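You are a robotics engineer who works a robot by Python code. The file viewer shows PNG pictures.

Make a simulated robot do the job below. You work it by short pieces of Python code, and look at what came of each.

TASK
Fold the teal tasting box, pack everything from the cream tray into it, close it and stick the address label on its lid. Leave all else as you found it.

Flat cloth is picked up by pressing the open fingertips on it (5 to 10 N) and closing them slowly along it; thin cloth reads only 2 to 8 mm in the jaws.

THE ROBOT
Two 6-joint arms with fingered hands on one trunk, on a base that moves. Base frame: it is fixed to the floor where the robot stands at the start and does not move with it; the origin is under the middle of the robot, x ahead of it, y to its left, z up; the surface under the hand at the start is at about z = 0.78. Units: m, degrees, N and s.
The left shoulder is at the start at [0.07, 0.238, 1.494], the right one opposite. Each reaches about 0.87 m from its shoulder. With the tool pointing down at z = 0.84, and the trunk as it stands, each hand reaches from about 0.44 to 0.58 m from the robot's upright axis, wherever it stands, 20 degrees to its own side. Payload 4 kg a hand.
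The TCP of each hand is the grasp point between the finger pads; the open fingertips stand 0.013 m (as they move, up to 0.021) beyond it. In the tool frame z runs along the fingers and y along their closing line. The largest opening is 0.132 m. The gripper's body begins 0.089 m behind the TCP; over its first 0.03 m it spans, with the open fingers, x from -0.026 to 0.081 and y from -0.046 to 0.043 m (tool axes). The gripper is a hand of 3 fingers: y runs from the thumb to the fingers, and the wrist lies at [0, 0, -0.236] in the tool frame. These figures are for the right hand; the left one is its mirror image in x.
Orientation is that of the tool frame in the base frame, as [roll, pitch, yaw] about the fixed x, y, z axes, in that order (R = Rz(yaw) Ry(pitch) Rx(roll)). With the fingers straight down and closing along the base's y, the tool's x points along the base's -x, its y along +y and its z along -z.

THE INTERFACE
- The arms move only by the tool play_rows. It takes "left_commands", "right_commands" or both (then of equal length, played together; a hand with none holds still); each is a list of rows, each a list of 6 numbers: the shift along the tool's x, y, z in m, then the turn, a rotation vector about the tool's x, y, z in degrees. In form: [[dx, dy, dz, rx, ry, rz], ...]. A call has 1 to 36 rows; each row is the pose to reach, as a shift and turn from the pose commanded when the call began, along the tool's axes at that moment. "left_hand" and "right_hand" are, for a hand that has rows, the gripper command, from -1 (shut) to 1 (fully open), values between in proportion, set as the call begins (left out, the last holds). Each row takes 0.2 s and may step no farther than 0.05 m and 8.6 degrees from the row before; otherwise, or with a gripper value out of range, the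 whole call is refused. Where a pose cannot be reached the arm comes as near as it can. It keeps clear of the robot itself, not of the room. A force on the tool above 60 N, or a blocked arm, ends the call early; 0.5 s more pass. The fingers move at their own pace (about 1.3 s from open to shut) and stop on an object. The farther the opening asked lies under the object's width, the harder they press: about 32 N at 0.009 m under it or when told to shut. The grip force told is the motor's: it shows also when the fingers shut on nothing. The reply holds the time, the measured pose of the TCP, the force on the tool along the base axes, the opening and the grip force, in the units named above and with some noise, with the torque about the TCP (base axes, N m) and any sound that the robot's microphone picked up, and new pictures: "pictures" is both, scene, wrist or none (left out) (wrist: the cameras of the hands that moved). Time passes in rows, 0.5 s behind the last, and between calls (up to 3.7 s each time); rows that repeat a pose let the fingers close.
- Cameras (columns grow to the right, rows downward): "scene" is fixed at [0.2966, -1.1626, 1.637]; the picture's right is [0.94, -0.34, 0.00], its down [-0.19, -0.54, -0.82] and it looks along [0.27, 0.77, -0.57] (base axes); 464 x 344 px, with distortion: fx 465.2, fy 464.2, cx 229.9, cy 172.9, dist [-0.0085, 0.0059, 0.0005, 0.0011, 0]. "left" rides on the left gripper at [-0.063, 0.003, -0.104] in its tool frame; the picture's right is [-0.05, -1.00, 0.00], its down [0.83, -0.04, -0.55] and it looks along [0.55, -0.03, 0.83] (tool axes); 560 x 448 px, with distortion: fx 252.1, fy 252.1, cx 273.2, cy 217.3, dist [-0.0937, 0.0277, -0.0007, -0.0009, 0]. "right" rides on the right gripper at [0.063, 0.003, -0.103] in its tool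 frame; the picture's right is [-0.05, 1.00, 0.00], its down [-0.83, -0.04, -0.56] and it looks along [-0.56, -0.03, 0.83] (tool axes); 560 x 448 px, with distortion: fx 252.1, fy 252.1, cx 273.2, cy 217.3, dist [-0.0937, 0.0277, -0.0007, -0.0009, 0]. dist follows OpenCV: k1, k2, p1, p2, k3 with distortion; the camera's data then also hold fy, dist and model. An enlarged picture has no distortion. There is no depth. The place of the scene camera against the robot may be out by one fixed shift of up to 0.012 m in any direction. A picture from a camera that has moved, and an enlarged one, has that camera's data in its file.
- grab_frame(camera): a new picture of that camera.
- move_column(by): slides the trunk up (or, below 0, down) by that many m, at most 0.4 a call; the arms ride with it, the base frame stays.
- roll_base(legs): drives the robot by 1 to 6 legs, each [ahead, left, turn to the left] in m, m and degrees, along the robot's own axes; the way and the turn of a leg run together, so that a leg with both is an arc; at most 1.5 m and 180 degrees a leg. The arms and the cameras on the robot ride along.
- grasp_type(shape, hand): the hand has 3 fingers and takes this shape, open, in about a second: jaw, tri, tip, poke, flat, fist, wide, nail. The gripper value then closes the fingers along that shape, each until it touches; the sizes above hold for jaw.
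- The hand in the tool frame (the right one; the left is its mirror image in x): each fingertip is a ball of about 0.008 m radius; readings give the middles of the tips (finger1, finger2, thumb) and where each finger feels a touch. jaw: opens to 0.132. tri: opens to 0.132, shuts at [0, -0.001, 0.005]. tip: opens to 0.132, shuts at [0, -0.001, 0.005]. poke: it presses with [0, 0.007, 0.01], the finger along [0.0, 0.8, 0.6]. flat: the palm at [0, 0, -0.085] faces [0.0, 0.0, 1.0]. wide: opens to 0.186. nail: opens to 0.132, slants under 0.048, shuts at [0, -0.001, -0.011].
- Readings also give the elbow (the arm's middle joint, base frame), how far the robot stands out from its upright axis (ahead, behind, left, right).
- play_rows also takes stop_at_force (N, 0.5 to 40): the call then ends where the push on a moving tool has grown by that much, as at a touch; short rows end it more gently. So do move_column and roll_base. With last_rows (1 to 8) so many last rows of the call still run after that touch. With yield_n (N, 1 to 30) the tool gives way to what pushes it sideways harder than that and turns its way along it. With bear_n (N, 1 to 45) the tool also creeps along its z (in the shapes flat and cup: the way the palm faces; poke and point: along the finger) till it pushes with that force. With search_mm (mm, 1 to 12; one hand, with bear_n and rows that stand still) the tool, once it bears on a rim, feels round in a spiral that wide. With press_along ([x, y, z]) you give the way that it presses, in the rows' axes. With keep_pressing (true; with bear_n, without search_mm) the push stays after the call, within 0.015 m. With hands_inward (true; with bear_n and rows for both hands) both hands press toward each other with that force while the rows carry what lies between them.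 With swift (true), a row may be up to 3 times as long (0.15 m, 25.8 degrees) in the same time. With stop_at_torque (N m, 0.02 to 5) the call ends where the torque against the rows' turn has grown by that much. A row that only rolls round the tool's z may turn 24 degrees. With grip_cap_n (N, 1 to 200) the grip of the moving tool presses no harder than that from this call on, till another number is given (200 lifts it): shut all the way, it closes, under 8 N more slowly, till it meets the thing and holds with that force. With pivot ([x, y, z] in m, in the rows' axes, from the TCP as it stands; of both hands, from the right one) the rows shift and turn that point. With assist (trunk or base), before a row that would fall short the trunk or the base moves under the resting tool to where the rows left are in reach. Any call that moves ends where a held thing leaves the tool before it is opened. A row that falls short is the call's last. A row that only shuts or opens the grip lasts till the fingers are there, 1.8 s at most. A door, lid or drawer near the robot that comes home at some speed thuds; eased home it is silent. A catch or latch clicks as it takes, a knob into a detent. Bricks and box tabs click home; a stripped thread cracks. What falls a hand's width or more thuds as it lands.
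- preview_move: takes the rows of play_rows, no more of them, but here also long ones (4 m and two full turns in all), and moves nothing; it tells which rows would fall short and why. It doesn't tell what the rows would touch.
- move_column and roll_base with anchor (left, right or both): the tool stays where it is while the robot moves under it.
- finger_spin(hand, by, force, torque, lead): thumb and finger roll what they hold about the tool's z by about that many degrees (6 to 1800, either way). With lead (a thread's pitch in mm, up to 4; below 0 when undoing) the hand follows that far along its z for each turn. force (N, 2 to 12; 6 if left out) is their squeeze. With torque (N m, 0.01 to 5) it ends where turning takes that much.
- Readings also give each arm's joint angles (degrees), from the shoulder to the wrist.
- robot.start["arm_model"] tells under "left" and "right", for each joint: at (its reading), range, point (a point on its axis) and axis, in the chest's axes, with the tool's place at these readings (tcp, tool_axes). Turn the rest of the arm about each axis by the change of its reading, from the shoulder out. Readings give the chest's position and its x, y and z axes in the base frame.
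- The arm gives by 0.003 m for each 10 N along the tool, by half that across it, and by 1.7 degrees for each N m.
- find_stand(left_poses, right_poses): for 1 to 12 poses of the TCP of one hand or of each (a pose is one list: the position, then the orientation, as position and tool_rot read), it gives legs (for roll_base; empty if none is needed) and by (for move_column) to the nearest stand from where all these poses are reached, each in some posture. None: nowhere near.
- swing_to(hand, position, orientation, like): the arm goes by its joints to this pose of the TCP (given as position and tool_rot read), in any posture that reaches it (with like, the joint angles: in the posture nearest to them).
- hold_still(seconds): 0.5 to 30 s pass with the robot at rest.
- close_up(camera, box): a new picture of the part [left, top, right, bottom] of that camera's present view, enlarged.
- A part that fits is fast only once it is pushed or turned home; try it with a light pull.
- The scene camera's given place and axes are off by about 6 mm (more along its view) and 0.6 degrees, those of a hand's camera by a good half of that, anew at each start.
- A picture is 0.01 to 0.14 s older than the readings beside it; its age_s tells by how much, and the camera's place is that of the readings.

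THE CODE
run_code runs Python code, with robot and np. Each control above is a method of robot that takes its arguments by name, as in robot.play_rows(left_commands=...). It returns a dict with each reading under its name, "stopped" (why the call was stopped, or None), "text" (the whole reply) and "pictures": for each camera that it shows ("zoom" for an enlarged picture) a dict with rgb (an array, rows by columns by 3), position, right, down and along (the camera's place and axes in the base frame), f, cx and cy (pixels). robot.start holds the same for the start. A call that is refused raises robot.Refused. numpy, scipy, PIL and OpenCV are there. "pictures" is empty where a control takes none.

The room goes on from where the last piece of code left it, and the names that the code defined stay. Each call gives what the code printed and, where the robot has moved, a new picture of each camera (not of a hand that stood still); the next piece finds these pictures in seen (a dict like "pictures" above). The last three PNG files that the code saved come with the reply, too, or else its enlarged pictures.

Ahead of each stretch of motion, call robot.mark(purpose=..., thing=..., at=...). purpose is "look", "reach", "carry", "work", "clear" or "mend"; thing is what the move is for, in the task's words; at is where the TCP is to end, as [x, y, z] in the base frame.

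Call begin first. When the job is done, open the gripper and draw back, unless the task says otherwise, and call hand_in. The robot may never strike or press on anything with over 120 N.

Request:
begin()

```text
The code runs in /workdir/runs/start0.
time: 0.0
left_position: [0.549, 0.1454, 1.0557]
left_tool_rot: [-180.0, -0.1, 180.0]
left_force: [-0.1, 0.6, 1.0]
left_ft_torque: [-0.01, 0.03, -0.01]
left_width: 0.1319
left_finger_force: 0.3
left_shape: jaw
left_fingertips: [[-0.0121, 0.0735, 0.0059], [0.0113, 0.0732, 0.004], [-0.0002, -0.0754, 0.0034]]
left_joint angles: [26.7, -13.1, 0.0, 80.2, -12.2, -107.0, 92.3]
left_elbow: [0.2377, 0.1668, 1.2292]
right_position: [0.4782, -0.2596, 1.0515]
right_tool_rot: [180.0, -0.1, -180.0]
right_force: [-0.2, 0.1, 0.0]
right_ft_torque: [0.02, 0.07, -0.02]
right_width: 0.1322
right_finger_force: 0.1
right_shape: jaw
right_fingertips: [[0.0117, 0.0737, 0.0059], [-0.0113, 0.0745, 0.0044], [0.0007, -0.0759, 0.0039]]
right_joint angles: [13.5, 4.2, 0.0, 100.3, 4.5, -113.6, -89.2]
right_elbow: [0.1713, -0.2635, 1.1918]
trunk travel left (down, up): [-0.94, 0.0]
robot x, y, heading: [-0.0019, 0.0013, 0.2]
stands out: [0.637, 0.235, 0.303, 0.345]
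chest position: [0.0038, -0.0015, 1.4937]
chest axes: [[1.0, 0.0, -0.0026], [0.0, 1.0, 0.0004], [0.0026, -0.0004, 1.0]]
at 0 s; pictures: scene, right, left
```

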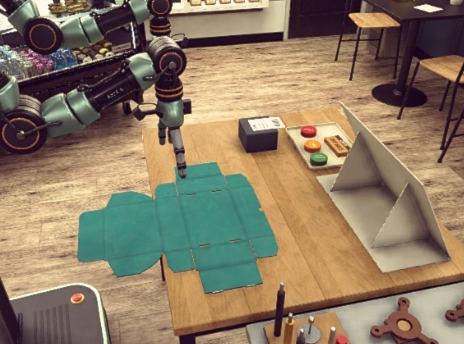

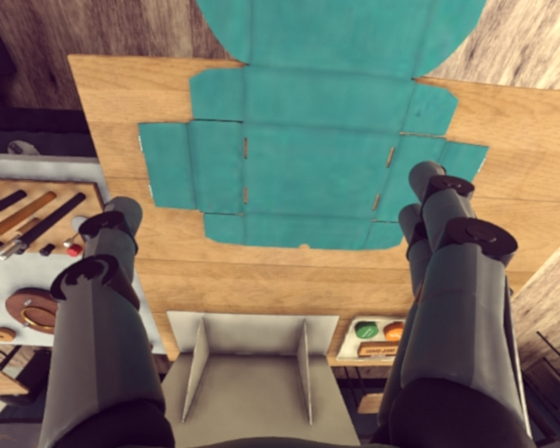

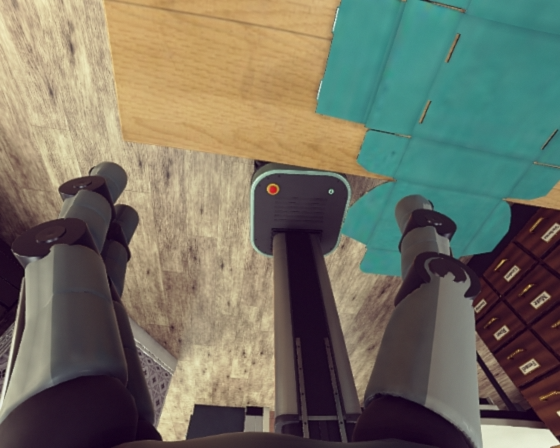

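```python
import numpy as np, json
from PIL import Image
print(robot.start.keys())
print(robot.start['arm_model'])
for k,v in robot.start['pictures'].items():
    print(k,{a:(b if a!='rgb' else b.shape) for a,b in v.items()})
r=robot.close_up(camera='scene',box=[60,140,300,320])
print(r['text'])
Image.fromarray(r['pictures']['zoom']['rgb']).save('a.png')
print({a:(b if a!='rgb' else b.shape) for a,b in r['pictures']['zoom'].items()})
r=robot.close_up(camera='scene',box=[225,95,365,200])
Image.fromarray(r['pictures']['zoom']['rgb']).save('b.png')
r=robot.close_up(camera='scene',box=[290,90,464,290])
Image.fromarray(r['pictures']['zoom']['rgb']).save('c.png')
```

```text
dict_keys(['stopped', 'text', 'time', 'left_position', 'left_tool_rot', 'left_force', 'left_ft_torque', 'left_width', 'left_finger_force', 'left_shape', 'left_fingertips', 'left_joint angles', 'left_elbow', 'right_position', 'right_tool_rot', 'right_force', 'right_ft_torque', 'right_width', 'right_finger_force', 'right_shape', 'right_fingertips', 'right_joint angles', 'right_elbow', 'trunk travel left (down, up)', 'robot x, y, heading', 'stands out', 'chest position', 'chest axes', 'pictures', 'arm_model'])
{'left': {'at': [26.66, -13.1, 0.0, 80.17, -12.23, -106.97, 92.33], 'range': [[-66.0, 170.0], [-23.0, 147.0], [0.0, 0.0], [2.0, 144.0], [-164.0, 164.0], [-115.0, 115.0], [-172.0, 172.0]], 'point': [[0.0661, 0.1685, 0.0005], [0.0661, 0.2383, 0.0005], [0.1083, 0.2164, -0.0831], [0.2336, 0.1655, -0.2646], [0.3383, 0.1549, -0.2627], [0.5431, 0.1466, -0.1992], [0.5433, 0.1466, -0.2542]], 'axis': [[0.0, -1.0, 0.0004], [0.8925, 0.0002, 0.451], [0.0, 0.0, 0.0], [-0.1022, -0.9739, 0.2027], [-0.9544, 0.0386, -0.2959], [-0.0405, -0.9992, 0.0003], [-0.0043, 0.0005, 1.0]], 'slides': [False, False, False, False, False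, False, False], 'tcp': [0.5441, 0.1465, -0.4355], 'tool_axes': [[-1.0, -0.0002, -0.0043], [-0.0002, 1.0, -0.0005], [0.0043, -0.0005, -1.0]]}, 'right': {'at': [13.45, 4.24, 0.0, 100.28, 4.51, -113.62, -89.18], 'range': [[-66.0, 170.0], [-23.0, 147.0], [0.0, 0.0], [2.0, 144.0], [-164.0, 164.0], [-115.0, 115.0], [-172.0, 172.0]], 'point': [[0.0661, -0.1673, 0.0007], [0.0661, -0.2371, 0.0007], [0.0886, -0.2442, -0.0925], [0.1704, -0.2609, -0.3029], [0.2748, -0.2617, -0.2894], [0.4709, -0.2589, -0.2026], [0.4712, -0.2589, -0.2576]], 'axis': [[0.0, -1.0, 0.0004], [-0.972, -0.0001, -0.2352], [0.0, 0.0, 0.0], [-0.0174, -0.9972, 0.0722], [0.9145, 0.0134, 0.4044], [0.0145, -0.9999, 0.0003], [0.0042, -0.0002, -1.0]], 'slides': [False, False, False, False, False, False, False], 'tcp': [0.4719, -0.2589, -0.439], 'tool_axes': [[-1.0, -0.0001, -0.0042], [-0.0001, 1.0, -0.0002], [0.0042, -0.0002, -1.0]]}}
scene {'position': array([ 0.2966, -1.1626,  1.637 ]), 'right': array([ 0.9419, -0.3358,  0.    ]), 'down': array([-0.1929, -0.5411, -0.8186]), 'along': array([ 0.2749,  0.771 , -0.5744]), 'f': 465.2, 'cx': 229.9, 'cy': 172.9, 'fy': 464.2, 'dist': array([-0.0085,  0.0059,  0.0005,  0.0011,  0.    ]), 'model': 'radial', 'age_s': 0.034, 'rgb': (344, 464, 3)}
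right {'position': array([ 0.4136, -0.2572,  1.1567]), 'right': array([0.0497, 0.9988, 0.0025]), 'down': array([ 0.8312, -0.0427,  0.5544]), 'along': array([ 0.5538, -0.0254, -0.8323]), 'f': 252.1, 'cx': 273.2, 'cy': 217.3, 'fy': 252.1, 'dist': array([-0.0937,  0.0277, -0.0007, -0.0009,  0.    ]), 'model': 'radial', 'age_s': 0.015, 'rgb': (448, 560, 3)}
left {'position': array([0.6136, 0.1498, 1.1602]), 'right': array([ 0.0527, -0.9986,  0.0013]), 'down': array([-0.8302, -0.0431,  0.5558]), 'along': array([-0.5549, -0.0304, -0.8313]), 'f': 252.1, 'cx': 273.2, 'cy': 217.3, 'fy': 252.1, 'dist': array([-0.0937,  0.0277, -0.0007, -0.0009,  0.    ]), 'model': 'radial', 'age_s': 0.039, 'rgb': (448, 560, 3)}
1.93 times; it has an f, cx and cy of its own
{'position': array([ 0.2966, -1.1626,  1.637 ]), 'right': array([ 0.9419, -0.3358,  0.    ]), 'down': array([-0.1929, -0.5411, -0.8186]), 'along': array([ 0.2749,  0.771 , -0.5744]), 'f': 895.7, 'cx': 328.5, 'cy': 63.6, 'age_s': 0.034, 'rgb': (348, 464, 3)}
at 0 s; pictures: a.png, b.png, c.png
```

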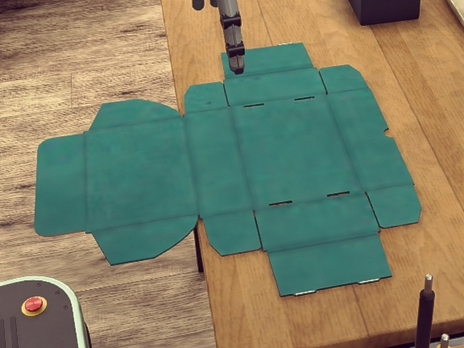

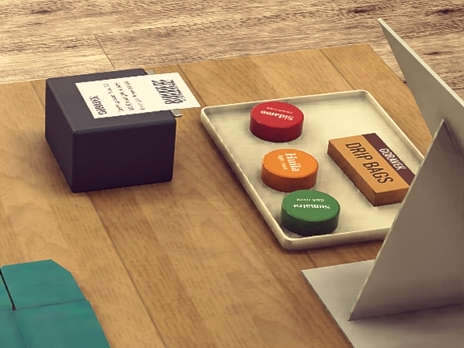

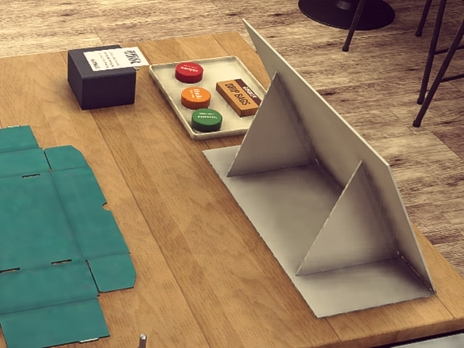

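```python
def save(r,name):
    Image.fromarray(r['pictures']['zoom']['rgb']).save(name); return r['pictures']['zoom']
Z={}
Z['r1']=save(robot.close_up(camera='right',box=[120,50,320,260]),'a.png')
Z['r2']=save(robot.close_up(camera='right',box=[300,50,510,260]),'b.png')
Z['l1']=save(robot.close_up(camera='left',box=[290,0,560,280]),'c.png')
for k in Z: print(k,{a:(b if a!='rgb' else b.shape) for a,b in Z[k].items()})
```

```text
r1 {'position': array([ 0.4136, -0.2572,  1.1567]), 'right': array([0.0497, 0.9988, 0.0025]), 'down': array([ 0.8312, -0.0427,  0.5544]), 'along': array([ 0.5538, -0.0254, -0.8323]), 'f': 505.4, 'cx': 394.2, 'cy': 356.7, 'age_s': 0.015, 'rgb': (445, 560, 3)}
r2 {'position': array([ 0.4136, -0.2572,  1.1567]), 'right': array([0.0497, 0.9988, 0.0025]), 'down': array([ 0.8312, -0.0427,  0.5544]), 'along': array([ 0.5538, -0.0254, -0.8323]), 'f': 493.3, 'cx': 1.4, 'cy': 355.0, 'age_s': 0.015, 'rgb': (445, 560, 3)}
l1 {'position': array([0.6136, 0.1498, 1.1602]), 'right': array([ 0.0527, -0.9986,  0.0013]), 'down': array([-0.8302, -0.0431,  0.5558]), 'along': array([-0.5549, -0.0304, -0.8313]), 'f': 370.4, 'cx': 90.8, 'cy': 344.6, 'age_s': 0.039, 'rgb': (445, 560, 3)}
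at 0 s; pictures: a.png, b.png, c.png
```

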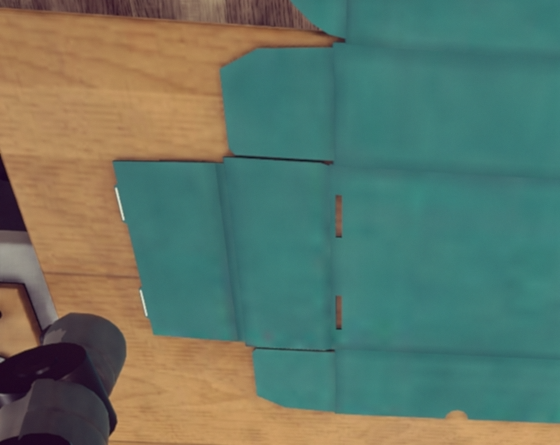

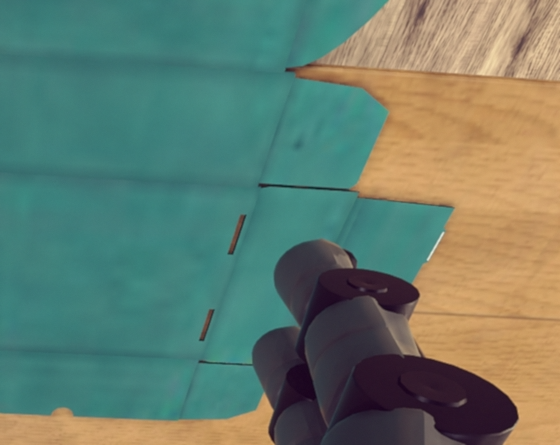

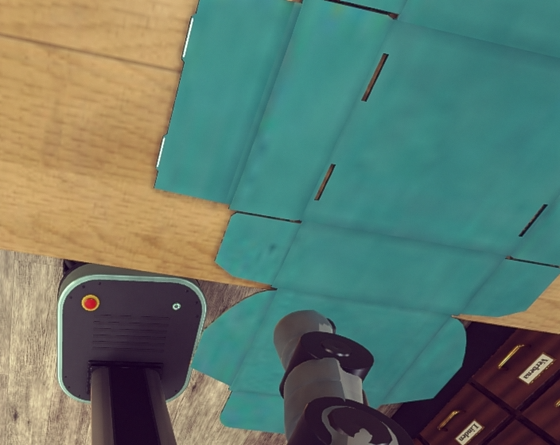

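```python
import cv2
from scipy.spatial.transform import Rotation as Rot
from PIL import ImageDraw
def Kd(c):
    K=np.array([[c['f'],0,c['cx']],[0,c.get('fy',c['f']),c['cy']],[0,0,1.]])
    d=np.array(c.get('dist',np.zeros(5)),float)
    return K,d
def Rcam(c): return np.array([c['right'],c['down'],c['along']],float)
def proj(c,P):
    P=np.atleast_2d(np.array(P,float)); K,d=Kd(c)
    Q=(P-c['position'])@Rcam(c).T
    x=Q[:,0]/Q[:,2]; y=Q[:,1]/Q[:,2]; r2=x*x+y*y
    k=1+d[0]*r2+d[1]*r2**2+d[4]*r2**3
    xd=x*k+2*d[2]*x*y+d[3]*(r2+2*x*x); yd=y*k+d[2]*(r2+2*y*y)+2*d[3]*x*y
    out=np.stack([K[0,0]*xd+K[0,2],K[1,1]*yd+K[1,2]],1)
    out[Q[:,2]<=0]=-1e4
    return out
def ray(c,uv):
    K,d=Kd(c)
    p=cv2.undistortPointsIter(np.array(uv,float).reshape(-1,1,2),K,d,None,None,(cv2.TERM_CRITERIA_COUNT|cv2.TERM_CRITERIA_EPS,50,1e-9)).reshape(-1,2)
    v=np.c_[p,np.ones(len(p))]@Rcam(c)
    return v/np.linalg.norm(v,axis=1,keepdims=True)
def unp(c,uv,z):
    v=ray(c,uv); t=(z-c['position'][2])/v[:,2]
    return c['position']+v*t[:,None]
def tri(obs):
    A=np.zeros((3,3));b=np.zeros(3)
    for c,uv in obs:
        v=ray(c,uv)[0];M=np.eye(3)-np.outer(v,v);A+=M;b+=M@c['position']
    p=np.linalg.solve(A,b)
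    return p,[float(np.linalg.norm(np.cross(ray(c,uv)[0],p-c['position']))) for c,uv in obs]
def ortho(c,z,x0,x1,y0,y1,res=0.001,grid=0.05,name=None):
    # picture up = +x, left = +y
    xs=np.arange(x1,x0,-res); ys=np.arange(y1,y0,-res)
    X,Y=np.meshgrid(xs,ys,indexing='ij')
    uv=proj(c,np.stack([X.ravel(),Y.ravel(),np.full(X.size,z)],1)).astype(np.float32)
    im=cv2.remap(c['rgb'],uv[:,0].reshape(X.shape),uv[:,1].reshape(X.shape),cv2.INTER_CUBIC)
    I=Image.fromarray(im)
    if grid:
        D=ImageDraw.Draw(I,'RGBA')
        for x in np.arange(np.ceil(x0/grid)*grid,x1,grid):
            v=(x1-x)/res; D.line([(0,v),(I.width,v)],fill=(255,255,255,70)); D.text((2,v),'%.2f'%x,fill=(255,255,0,255))
        for y in np.arange(np.ceil(y0/grid)*grid,y1,grid):
            u=(y1-y)/res; D.line([(u,0),(u,I.height)],fill=(255,255,255,70)); D.text((u+2,2),'%.2f'%y,fill=(255,255,0,255))
    if name: I.save(name)
    return I
S0=robot.start['pictures']
ortho(S0['right'],0.782,0.15,0.85,-0.55,0.25,name='a.png')
ortho(S0['left'],0.782,0.15,0.85,-0.55,0.25,name='b.png')
ortho(S0['scene'],0.782,0.1,1.25,-0.6,0.5,res=0.00125,name='c.png')
```

```text
at 0 s; pictures: a.png, b.png, c.png
```

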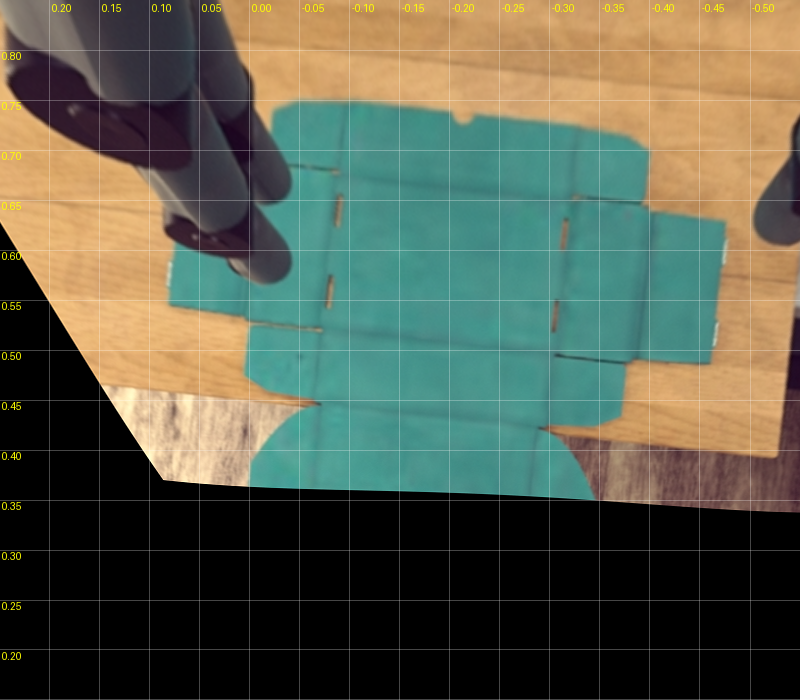

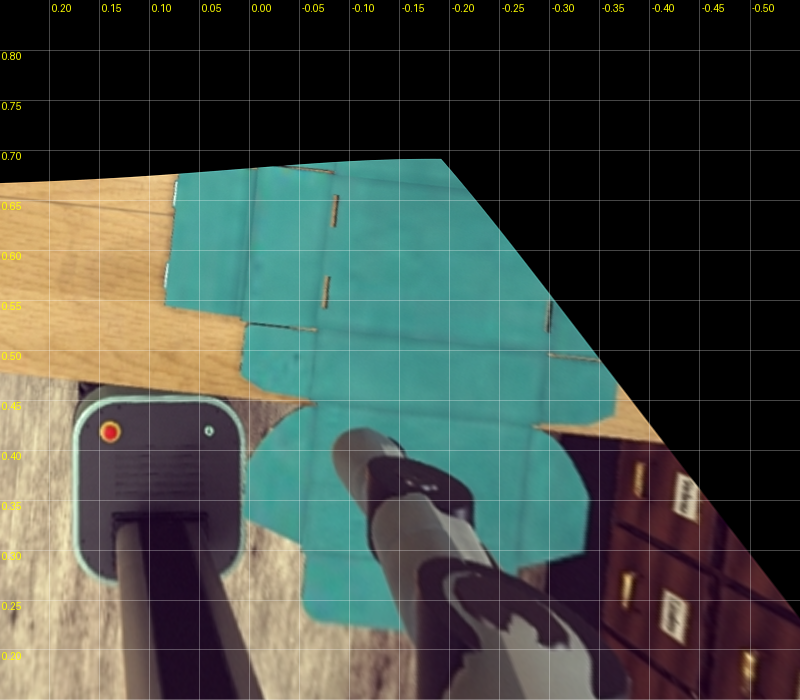

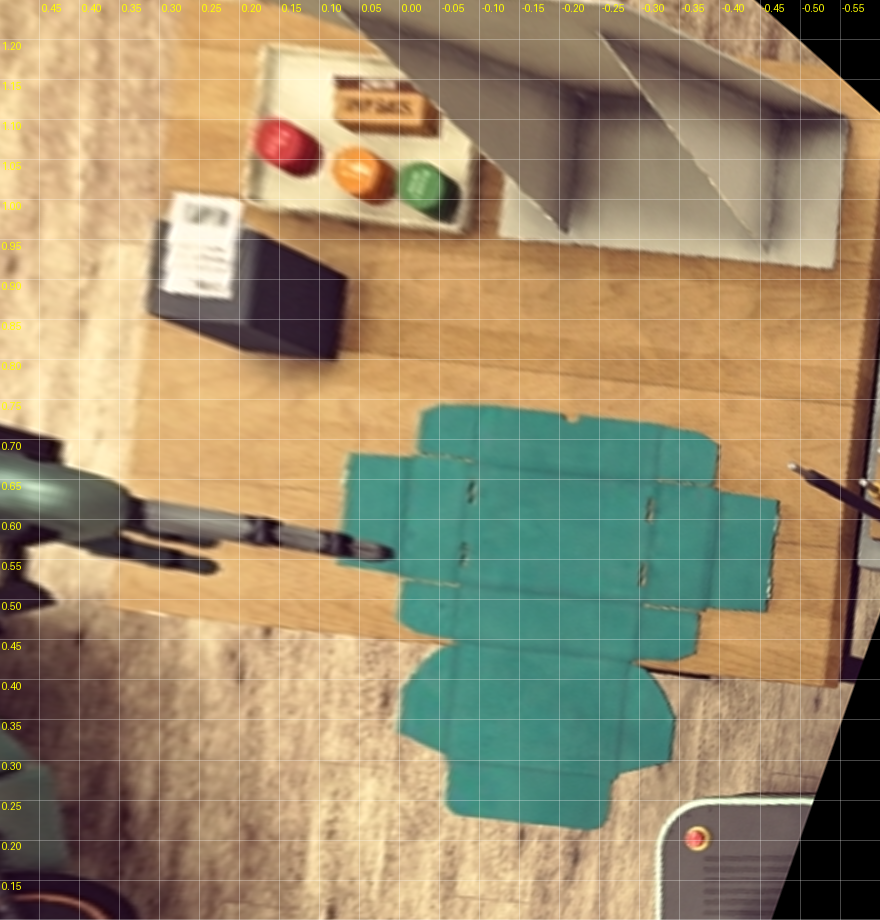

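```python
Z['s1']=save(robot.close_up(camera='scene',box=[192,245,272,305]),'a.png')
Z['s2']=save(robot.close_up(camera='scene',box=[220,205,300,265]),'b.png')
Z['s3']=save(robot.close_up(camera='scene',box=[140,230,220,290]),'c.png')
for n in 'abc':
    I=Image.open(n+'.png'); I.resize((I.width*2,I.height*2),Image.LANCZOS).save(n+'.png')
```

```text
at 0 s; pictures: a.png, b.png, c.png
```

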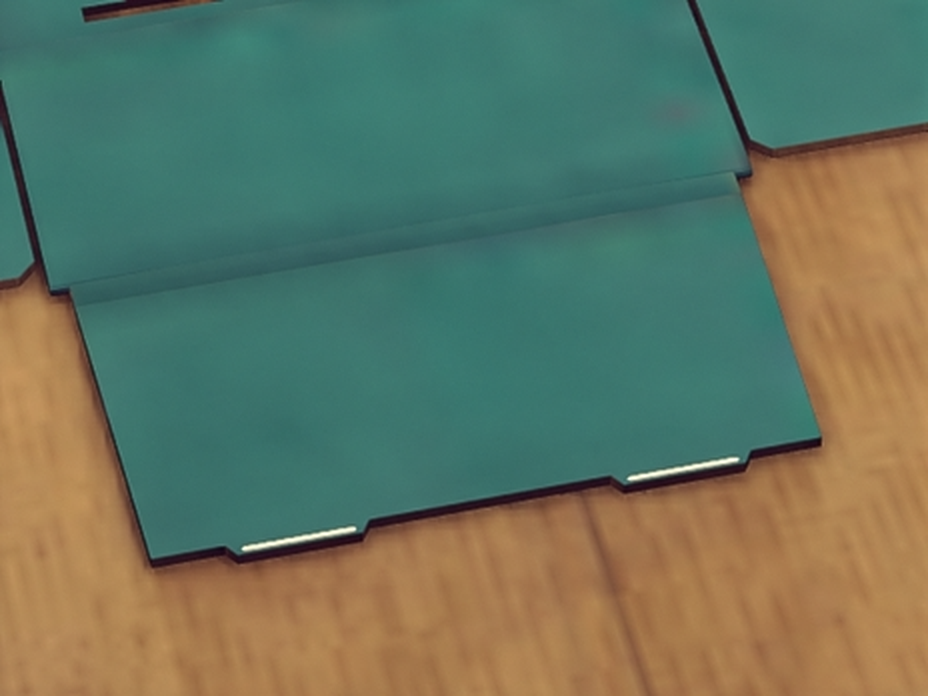

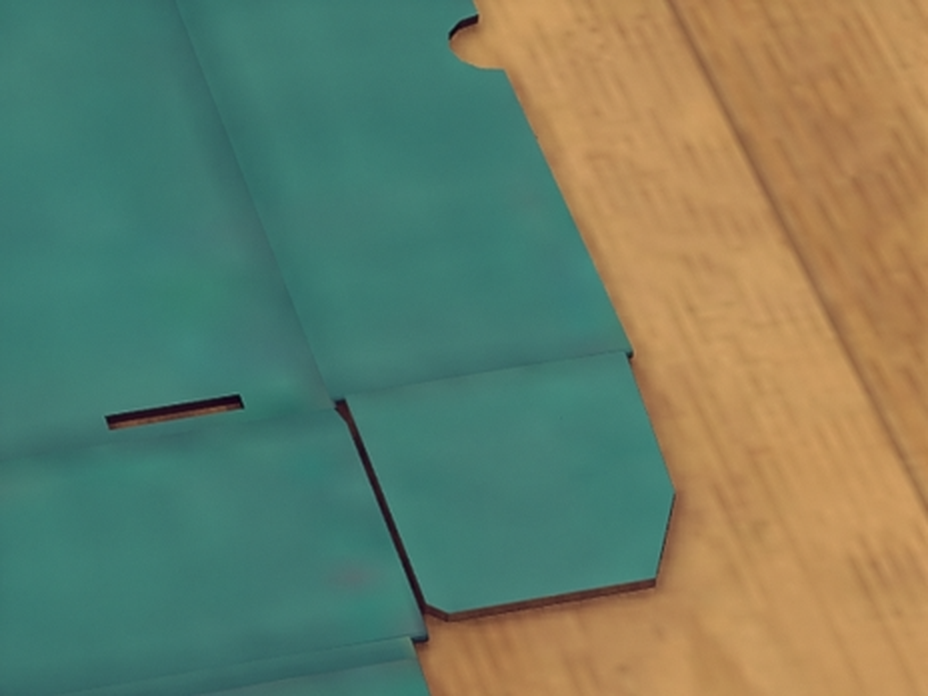

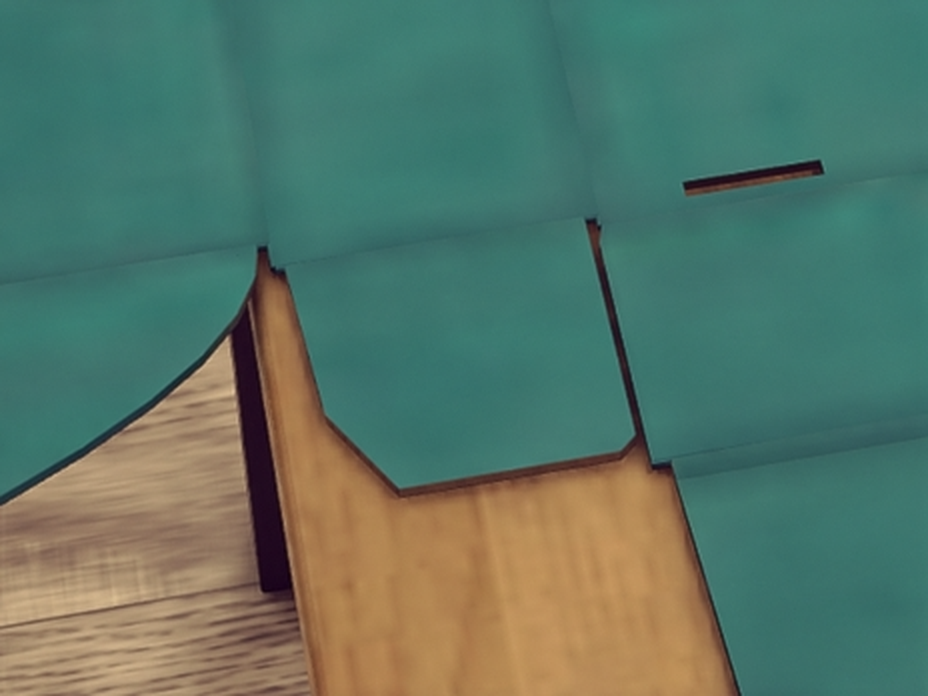

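```python
Z['r3']=save(robot.close_up(camera='right',box=[130,105,260,215]),'a.png')
Z['r4']=save(robot.close_up(camera='right',box=[190,185,320,270]),'b.png')
Z['l2']=save(robot.close_up(camera='left',box=[305,40,445,170]),'c.png')
for n in 'abc':
    I=Image.open(n+'.png'); I.resize((I.width*2,I.height*2),Image.LANCZOS).save(n+'.png')
```

```text
at 0 s; pictures: a.png, b.png, c.png
```

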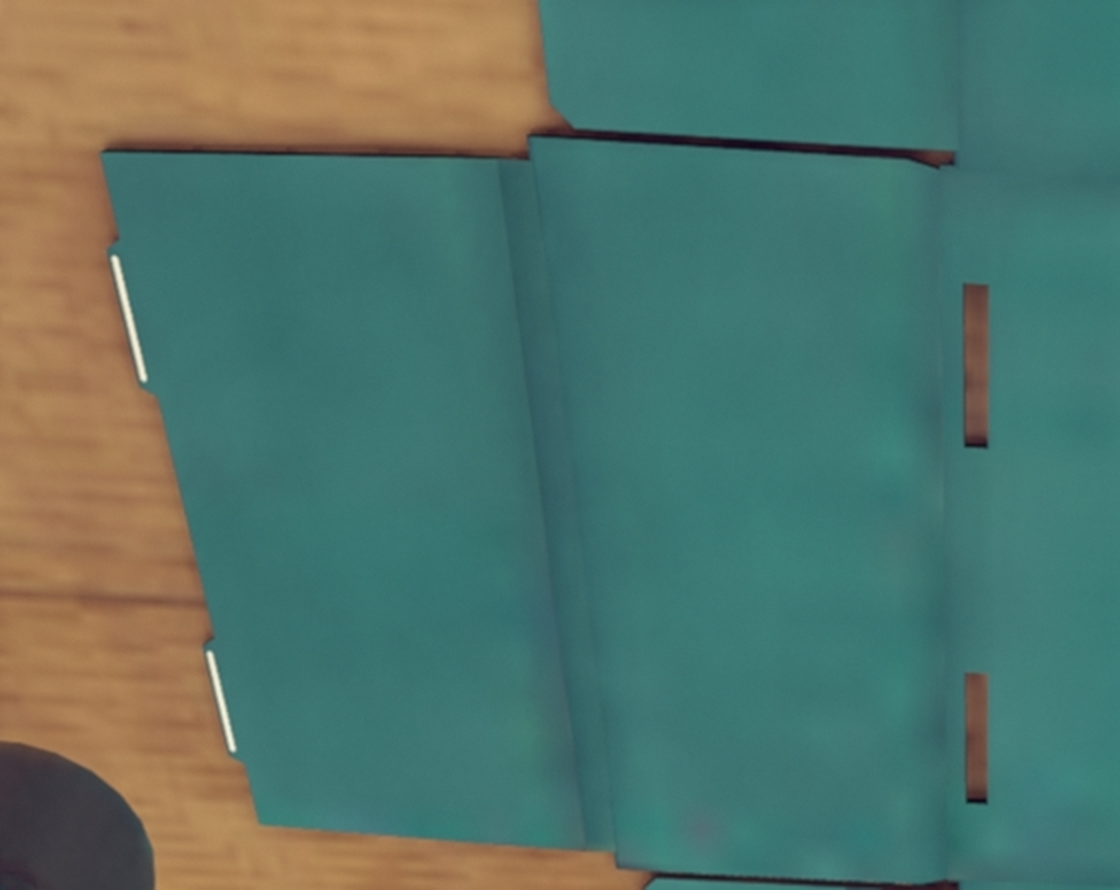

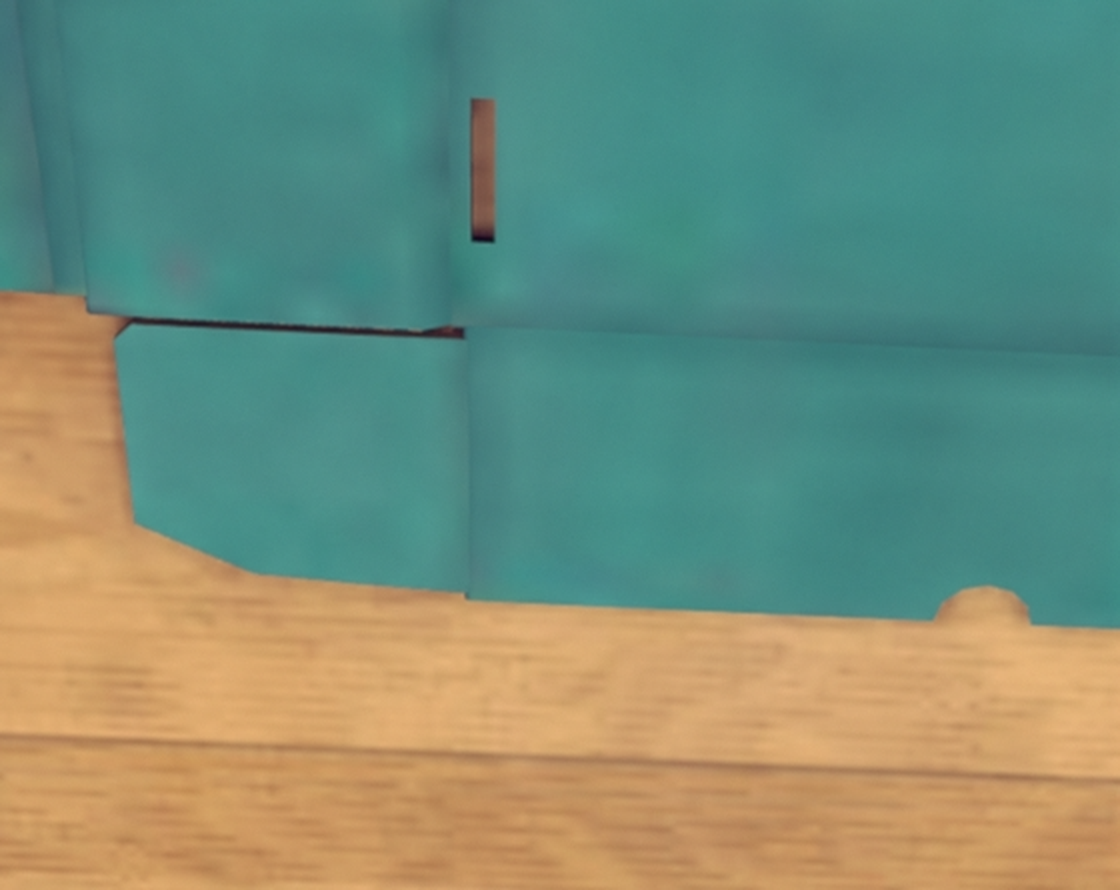

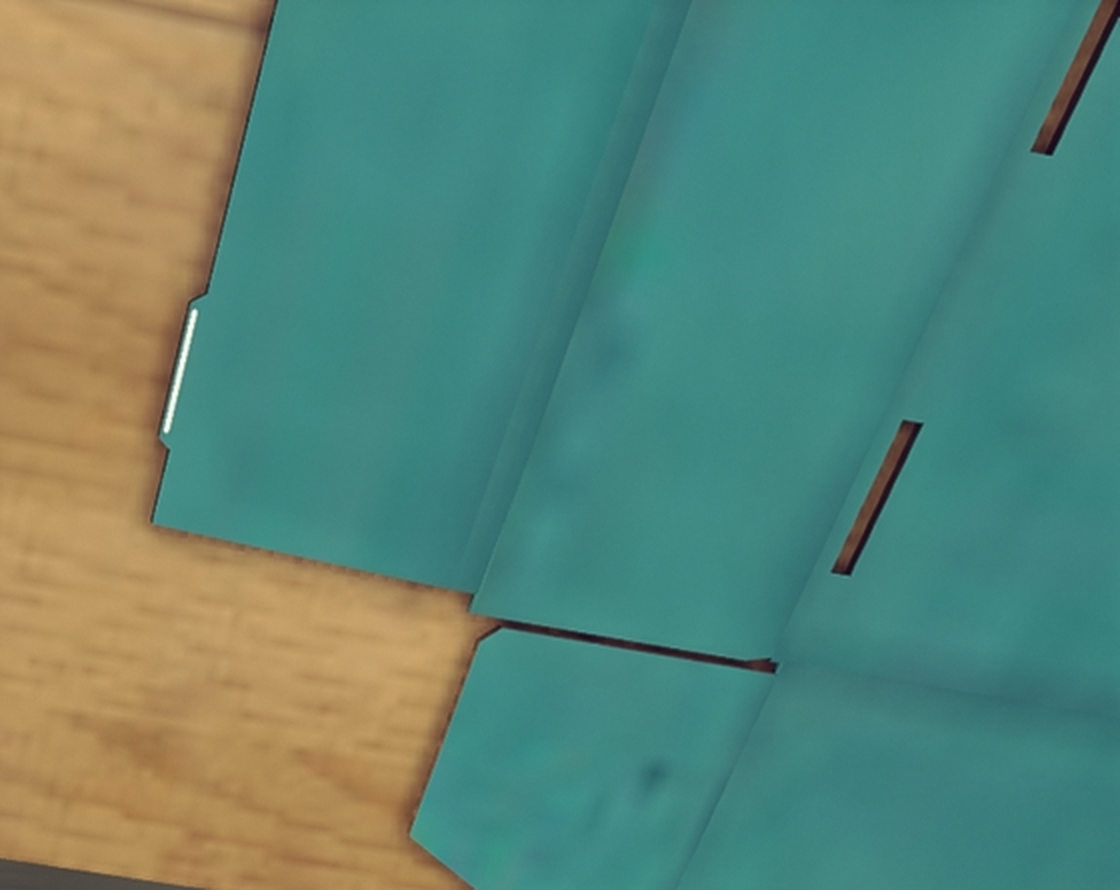

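```python
def h(p): return ((p[0]+.5)/2-.5,(p[1]+.5)/2-.5)
pts={
'R inner near':[('r3',(103,153)),('s1',(149,560))],
'R inner far':[('r3',(259,824)),('s1',(821,437))],
'R outer near':[('r3',(529,137)),('s1',(50,289))],
'R outer far':[('r3',(617,866)),('s1',(751,171))],
'slotRn a':[('r3',(988,285)),('s3',(683,183))],
'slotRn b':[('r3',(987,447)),('s3',(821,161))],
'slotRn c':[('r3',(963,284)),('s3',(686,195))],
'slotRf a':[('r3',(987,674)),('s2',(105,417))],
'slotRf b':[('r3',(987,803)),('s2',(240,395))],
'earFR a':[('r4',(116,338)),('s2',(447,613))],
'earFR b':[('r4',(134,523)),('s2',(655,579))],
'earFR c':[('r4',(250,572)),('s2',(675,493))],
'front R corner':[('r4',(467,598)),('s2',(632,352))],
'notch R':[('r4',(935,620)),('s2',(505,70))],
'notch L':[('r4',(1030,625)),('s2',(477,15))],
'earBR a':[('r3',(553,105)),('s3',(620,452))],
}
for k,o in pts.items():
    p,e=tri([(Z[c],h(uv)) for c,uv in o]); print(k,p.round(4),np.round(e,4))
```

```text
R inner near [ 0.4859 -0.4584  0.7833] [0.0006 0.0006]
R inner far [ 0.6267 -0.4742  0.7841] [0.0014 0.0014]
R outer near [ 0.4875 -0.3805  0.7825] [0.0004 0.0004]
R outer far [ 0.6425 -0.3979  0.7825] [0.0015 0.0015]
slotRn a [ 0.5184 -0.3001  0.7815] [0.0005 0.0005]
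slotRn b [ 0.5501 -0.3038  0.7815] [0.0006 0.0006]
slotRn c [ 0.5178 -0.3048  0.7822] [0.0005 0.0005]
slotRf a [ 0.5992 -0.3092  0.7819] [0.0013 0.0013]
slotRf b [ 0.6309 -0.3126  0.782 ] [0.0013 0.0013]
earFR a [ 0.6492 -0.3933  0.783 ] [0.0017 0.0017]
earFR b [ 0.6966 -0.3992  0.7835] [0.0021 0.0021]
earFR c [ 0.7117 -0.3761  0.7835] [0.002 0.002]
front R corner [ 0.7225 -0.329   0.7823] [0.0023 0.0023]
notch R [ 0.7353 -0.2235  0.7812] [0.0024 0.0024]
notch L [ 0.7368 -0.2021  0.7821] [0.0026 0.0026]
earBR a [ 0.4822 -0.375   0.7822] [0.0005 0.0005]
at 0 s; pictures: none, as the robot has not moved
```

```python
Z['s4']=save(robot.close_up(camera='scene',box=[110,60,230,190]),'a.png')
Z['r5']=save(robot.close_up(camera='right',box=[380,140,520,280]),'b.png')
Z['s5']=save(robot.close_up(camera='scene',box=[0,0,230,180]),'c.png')
for n in 'abc':
    I=Image.open(n+'.png'); I.resize((I.width*2,I.height*2),Image.LANCZOS).save(n+'.png')
print([m for m in dir(robot) if not m.startswith('_')])
```

```text
['Refused', 'start']
at 0 s; pictures: a.png, b.png, c.png
```

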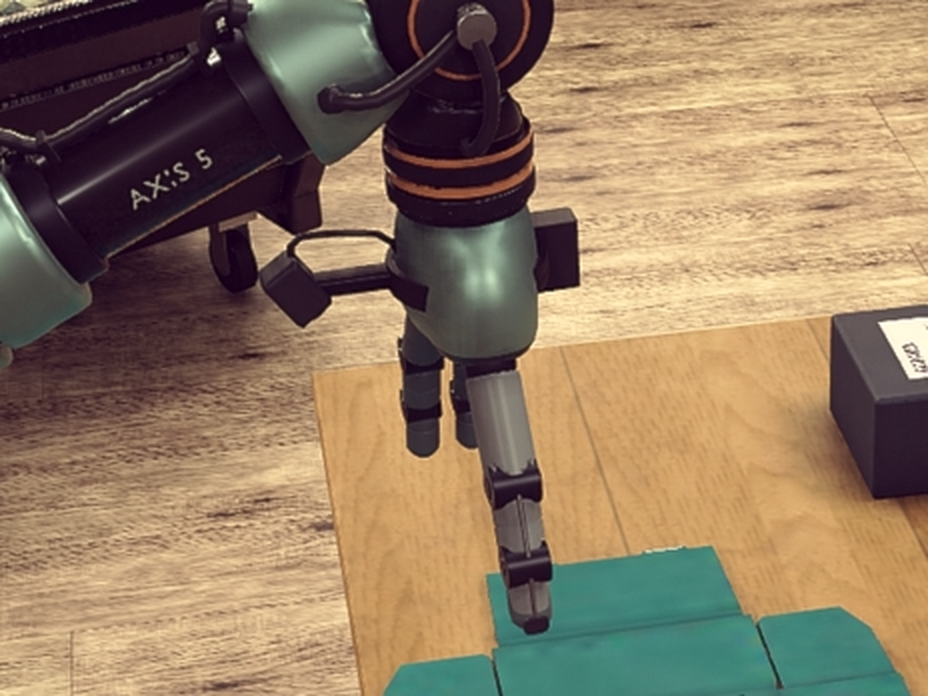

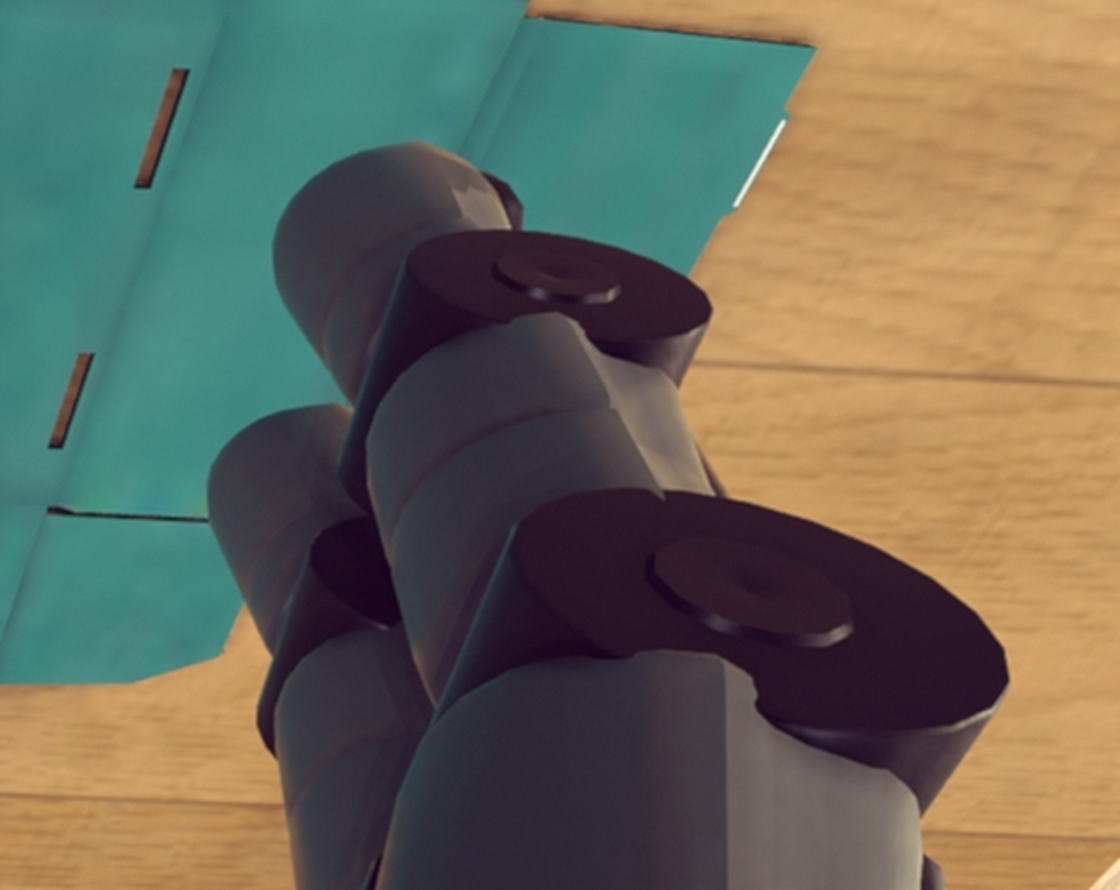

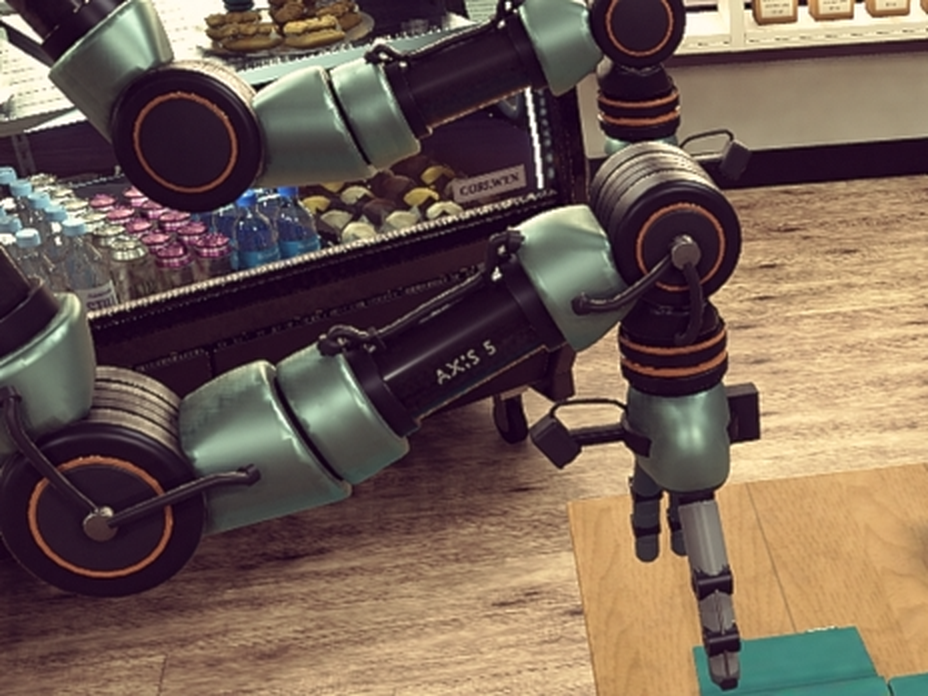

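```python
def zoom(cam,box,name,k=2):
    r=robot.close_up(camera=cam,box=[int(b) for b in box]); z=r['pictures']['zoom']
    I=Image.fromarray(z['rgb']); I.resize((int(I.width*k),int(I.height*k)),Image.LANCZOS).save(name); return z
Z['s6']=zoom('scene',[228,105,300,160],'a.png')
Z['s7']=zoom('scene',[278,110,362,175],'b.png')
Z['r6']=zoom('right',[325,305,425,375],'c.png')

AM=robot.start['arm_model']
def fk_chest(side,q):
    m=AM[side]; T=np.eye(4); pts=[]
    for i in range(7):
        a=np.array(m['axis'][i],float); p=np.array(m['point'][i],float)
        pts.append(T[:3,:3]@p+T[:3,3])
        if np.linalg.norm(a)<0.5: continue
        R=Rot.from_rotvec(a/np.linalg.norm(a)*np.radians(q[i]-m['at'][i])).as_matrix()
        Ti=np.eye(4); Ti[:3,:3]=R; Ti[:3,3]=p-R@p
        T=T@Ti
    R0=Rot.from_matrix(np.array(m['tool_axes']).T).as_matrix()
    return T[:3,:3]@np.array(m['tcp'])+T[:3,3], T[:3,:3]@R0, np.array(pts)
print(fk_chest('right',robot.start['right_joint angles']))
print(fk_chest('left',robot.start['left_joint angles']))
```

```text
(array([ 0.47241739, -0.25856476, -0.43855495]), array([[-9.99983180e-01, -5.67991391e-04,  5.77201036e-03],
       [-5.66161032e-04,  9.99999789e-01,  3.18738469e-04],
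       [-5.77219018e-03,  3.15465221e-04, -9.99983291e-01]]), array([[ 0.0661    , -0.1673    ,  0.0007    ],
       [ 0.06610002, -0.2371    ,  0.0007    ],
       [ 0.08868251, -0.24413306, -0.09248513],
       [ 0.17066882, -0.26067683, -0.30282494],
       [ 0.27505241, -0.26146612, -0.28919805],
       [ 0.47104577, -0.25868732, -0.20215684],
       [ 0.47143223, -0.25865879, -0.2571563 ]]))
(array([ 0.54436487,  0.14641072, -0.43500733]), array([[-9.99987606e-01,  3.74315479e-04,  4.96467642e-03],
       [ 3.69197447e-04,  9.99999400e-01, -1.03176582e-03],
       [-4.96505965e-03, -1.02992009e-03, -9.99987144e-01]]), array([[ 6.61000000e-02,  1.68500000e-01,  5.00000000e-04],
       [ 6.60999805e-02,  2.38300000e-01,  4.99999993e-04],
       [ 1.08358340e-01,  2.16400012e-01, -8.30705185e-02],
       [ 2.33785035e-01,  1.65500047e-01, -2.64482998e-01],
       [ 3.38483790e-01,  1.54911291e-01, -2.62455948e-01],
       [ 5.43207807e-01,  1.46636486e-01, -1.98708130e-01],
       [ 5.43444366e-01,  1.46607216e-01, -2.53707978e-01]]))
at 0 s; pictures: a.png, b.png, c.png
```

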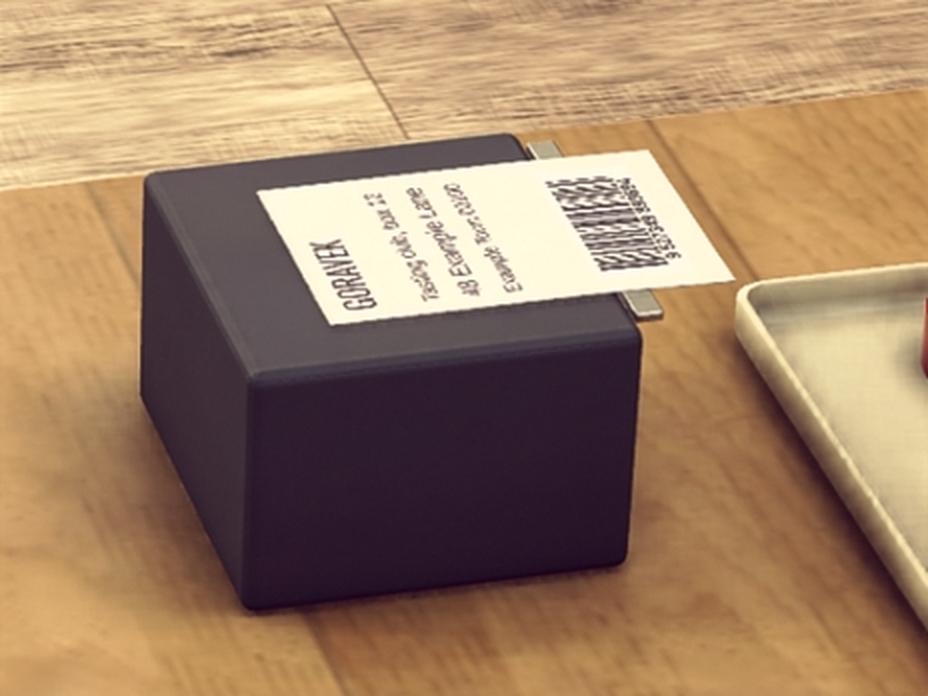

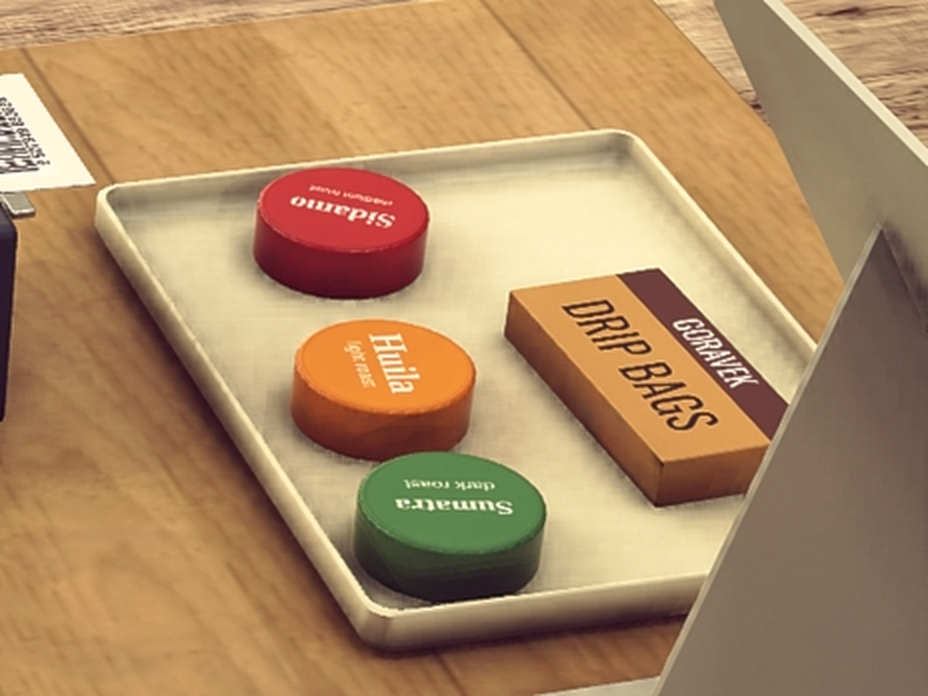

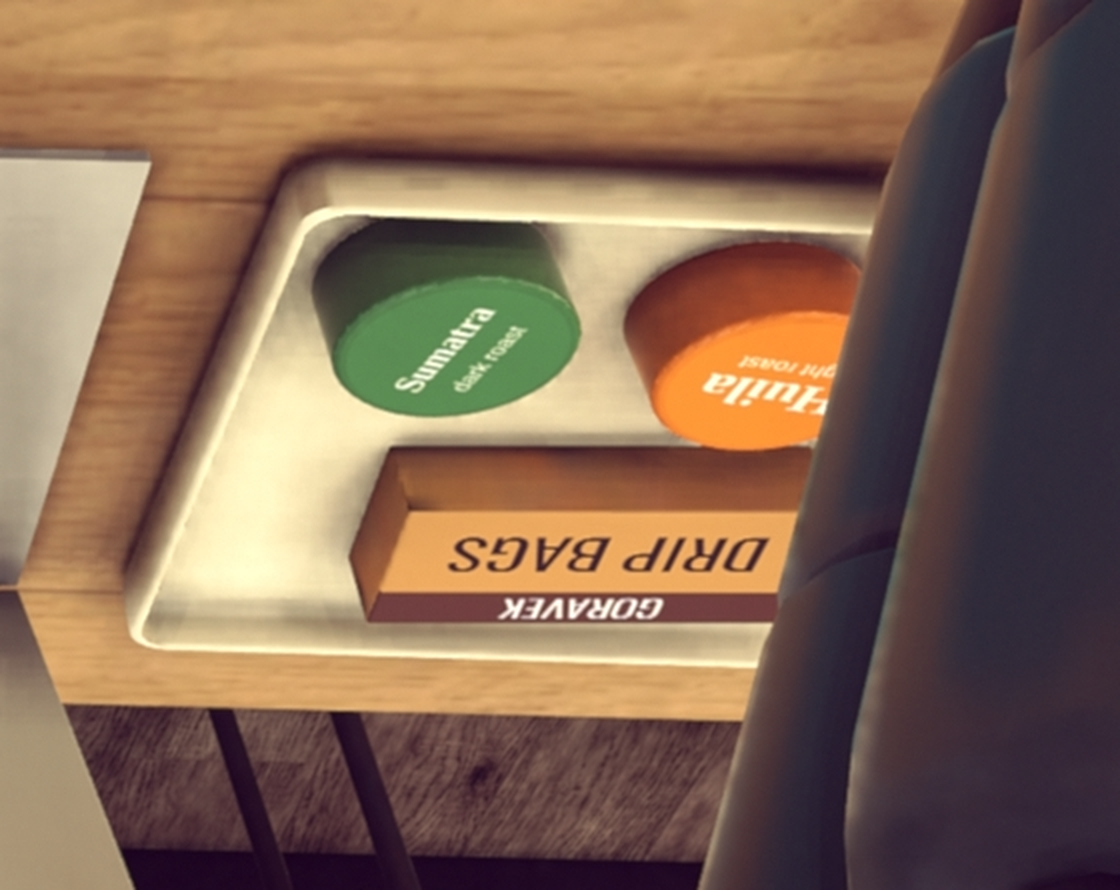

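```python
ZT=0.782
def U(c,uv,z=ZT): return unp(Z[c],h(uv),z)[0]
for k,o in pts.items():
    print(k,[U(c,uv)[:2].round(4) for c,uv in o])
a=U('r3',(988,285));b=U('r3',(987,803));print('yaw r',np.degrees(np.arctan2(*(b-a)[[1,0]])))
a=U('s3',(683,183));b=U('s2',(240,395));print('yaw s',np.degrees(np.arctan2(*(b-a)[[1,0]])))
a=U('l2',(851,574));b=U('l2',(1052,155));print('left slots l',a,b,'yaw',np.degrees(np.arctan2(*(b-a)[[1,0]])))
def orthoB(c,org,yaw,z,x0,x1,y0,y1,res=0.0005,grid=0.02,name=None):
    xs=np.arange(x1,x0,-res); ys=np.arange(y1,y0,-res)
    X,Y=np.meshgrid(xs,ys,indexing='ij'); cs,sn=np.cos(np.radians(yaw)),np.sin(np.radians(yaw))
    uv=proj(c,np.stack([org[0]+cs*X.ravel()-sn*Y.ravel(),org[1]+sn*X.ravel()+cs*Y.ravel(),np.full(X.size,z)],1)).astype(np.float32)
    I=Image.fromarray(cv2.remap(c['rgb'],uv[:,0].reshape(X.shape),uv[:,1].reshape(X.shape),cv2.INTER_CUBIC))
    D=ImageDraw.Draw(I,'RGBA')
    if grid:
        for x in np.arange(np.ceil(x0/grid)*grid,x1,grid):
            v=(x1-x)/res; D.line([(0,v),(I.width,v)],fill=(255,255,255,50)); D.text((2,v),'%.2f'%x,fill=(255,255,0,255))
        for y in np.arange(np.ceil(y0/grid)*grid,y1,grid):
            u=(y1-y)/res; D.line([(u,0),(u,I.height)],fill=(255,255,255,50)); D.text((u+2,2),'%.2f'%y,fill=(255,255,0,255))
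    if name: I.save(name)
    return I
Z['s8']=zoom('scene',[70,170,190,290],'c.png')
orthoB(Z['s8'],(0.586,-0.194),-6.4,ZT,-0.40,-0.04,-0.22,0.22,name='a.png')
orthoB(S0['right'],(0.586,-0.194),-6.4,ZT,-0.22,0.2,-0.3,0.3,res=0.0006,name='b.png')
```

```text
R inner near [array([ 0.4868, -0.4592]), array([ 0.4855, -0.4574])]
R inner far [array([ 0.6295, -0.4756]), array([ 0.626 , -0.4732])]
R outer near [array([ 0.488 , -0.3807]), array([ 0.4872, -0.3801])]
R outer far [array([ 0.6446, -0.3981]), array([ 0.6411, -0.3983])]
slotRn a [array([ 0.5188, -0.3001]), array([ 0.5177, -0.3008])]
slotRn b [array([ 0.5506, -0.3037]), array([ 0.5493, -0.3045])]
slotRn c [array([ 0.5184, -0.3048]), array([ 0.5173, -0.3047])]
slotRf a [array([ 0.6006, -0.3091]), array([ 0.5979, -0.31  ])]
slotRf b [array([ 0.6324, -0.3125]), array([ 0.6295, -0.3135])]
earFR a [array([ 0.6517, -0.3937]), array([ 0.6478, -0.3934])]
earFR b [array([ 0.7003, -0.3998]), array([ 0.695 , -0.3992])]
earFR c [array([ 0.7155, -0.3766]), array([ 0.7103, -0.3762])]
front R corner [array([ 0.7255, -0.3288]), array([ 0.7202, -0.3305])]
notch R [array([ 0.7376, -0.2228]), array([ 0.7324, -0.2267])]
notch L [array([ 0.7402, -0.2011]), array([ 0.7342, -0.2045])]
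earBR a [array([ 0.4827, -0.3751]), array([ 0.4818, -0.3749])]
yaw r -6.251495491243027
yaw s -6.479791679514597
left slots l [ 0.54198541 -0.07694914  0.782     ] [ 0.62301347 -0.08564462  0.782     ] yaw -6.125221849585045
at 0 s; pictures: c.png, a.png, b.png
```

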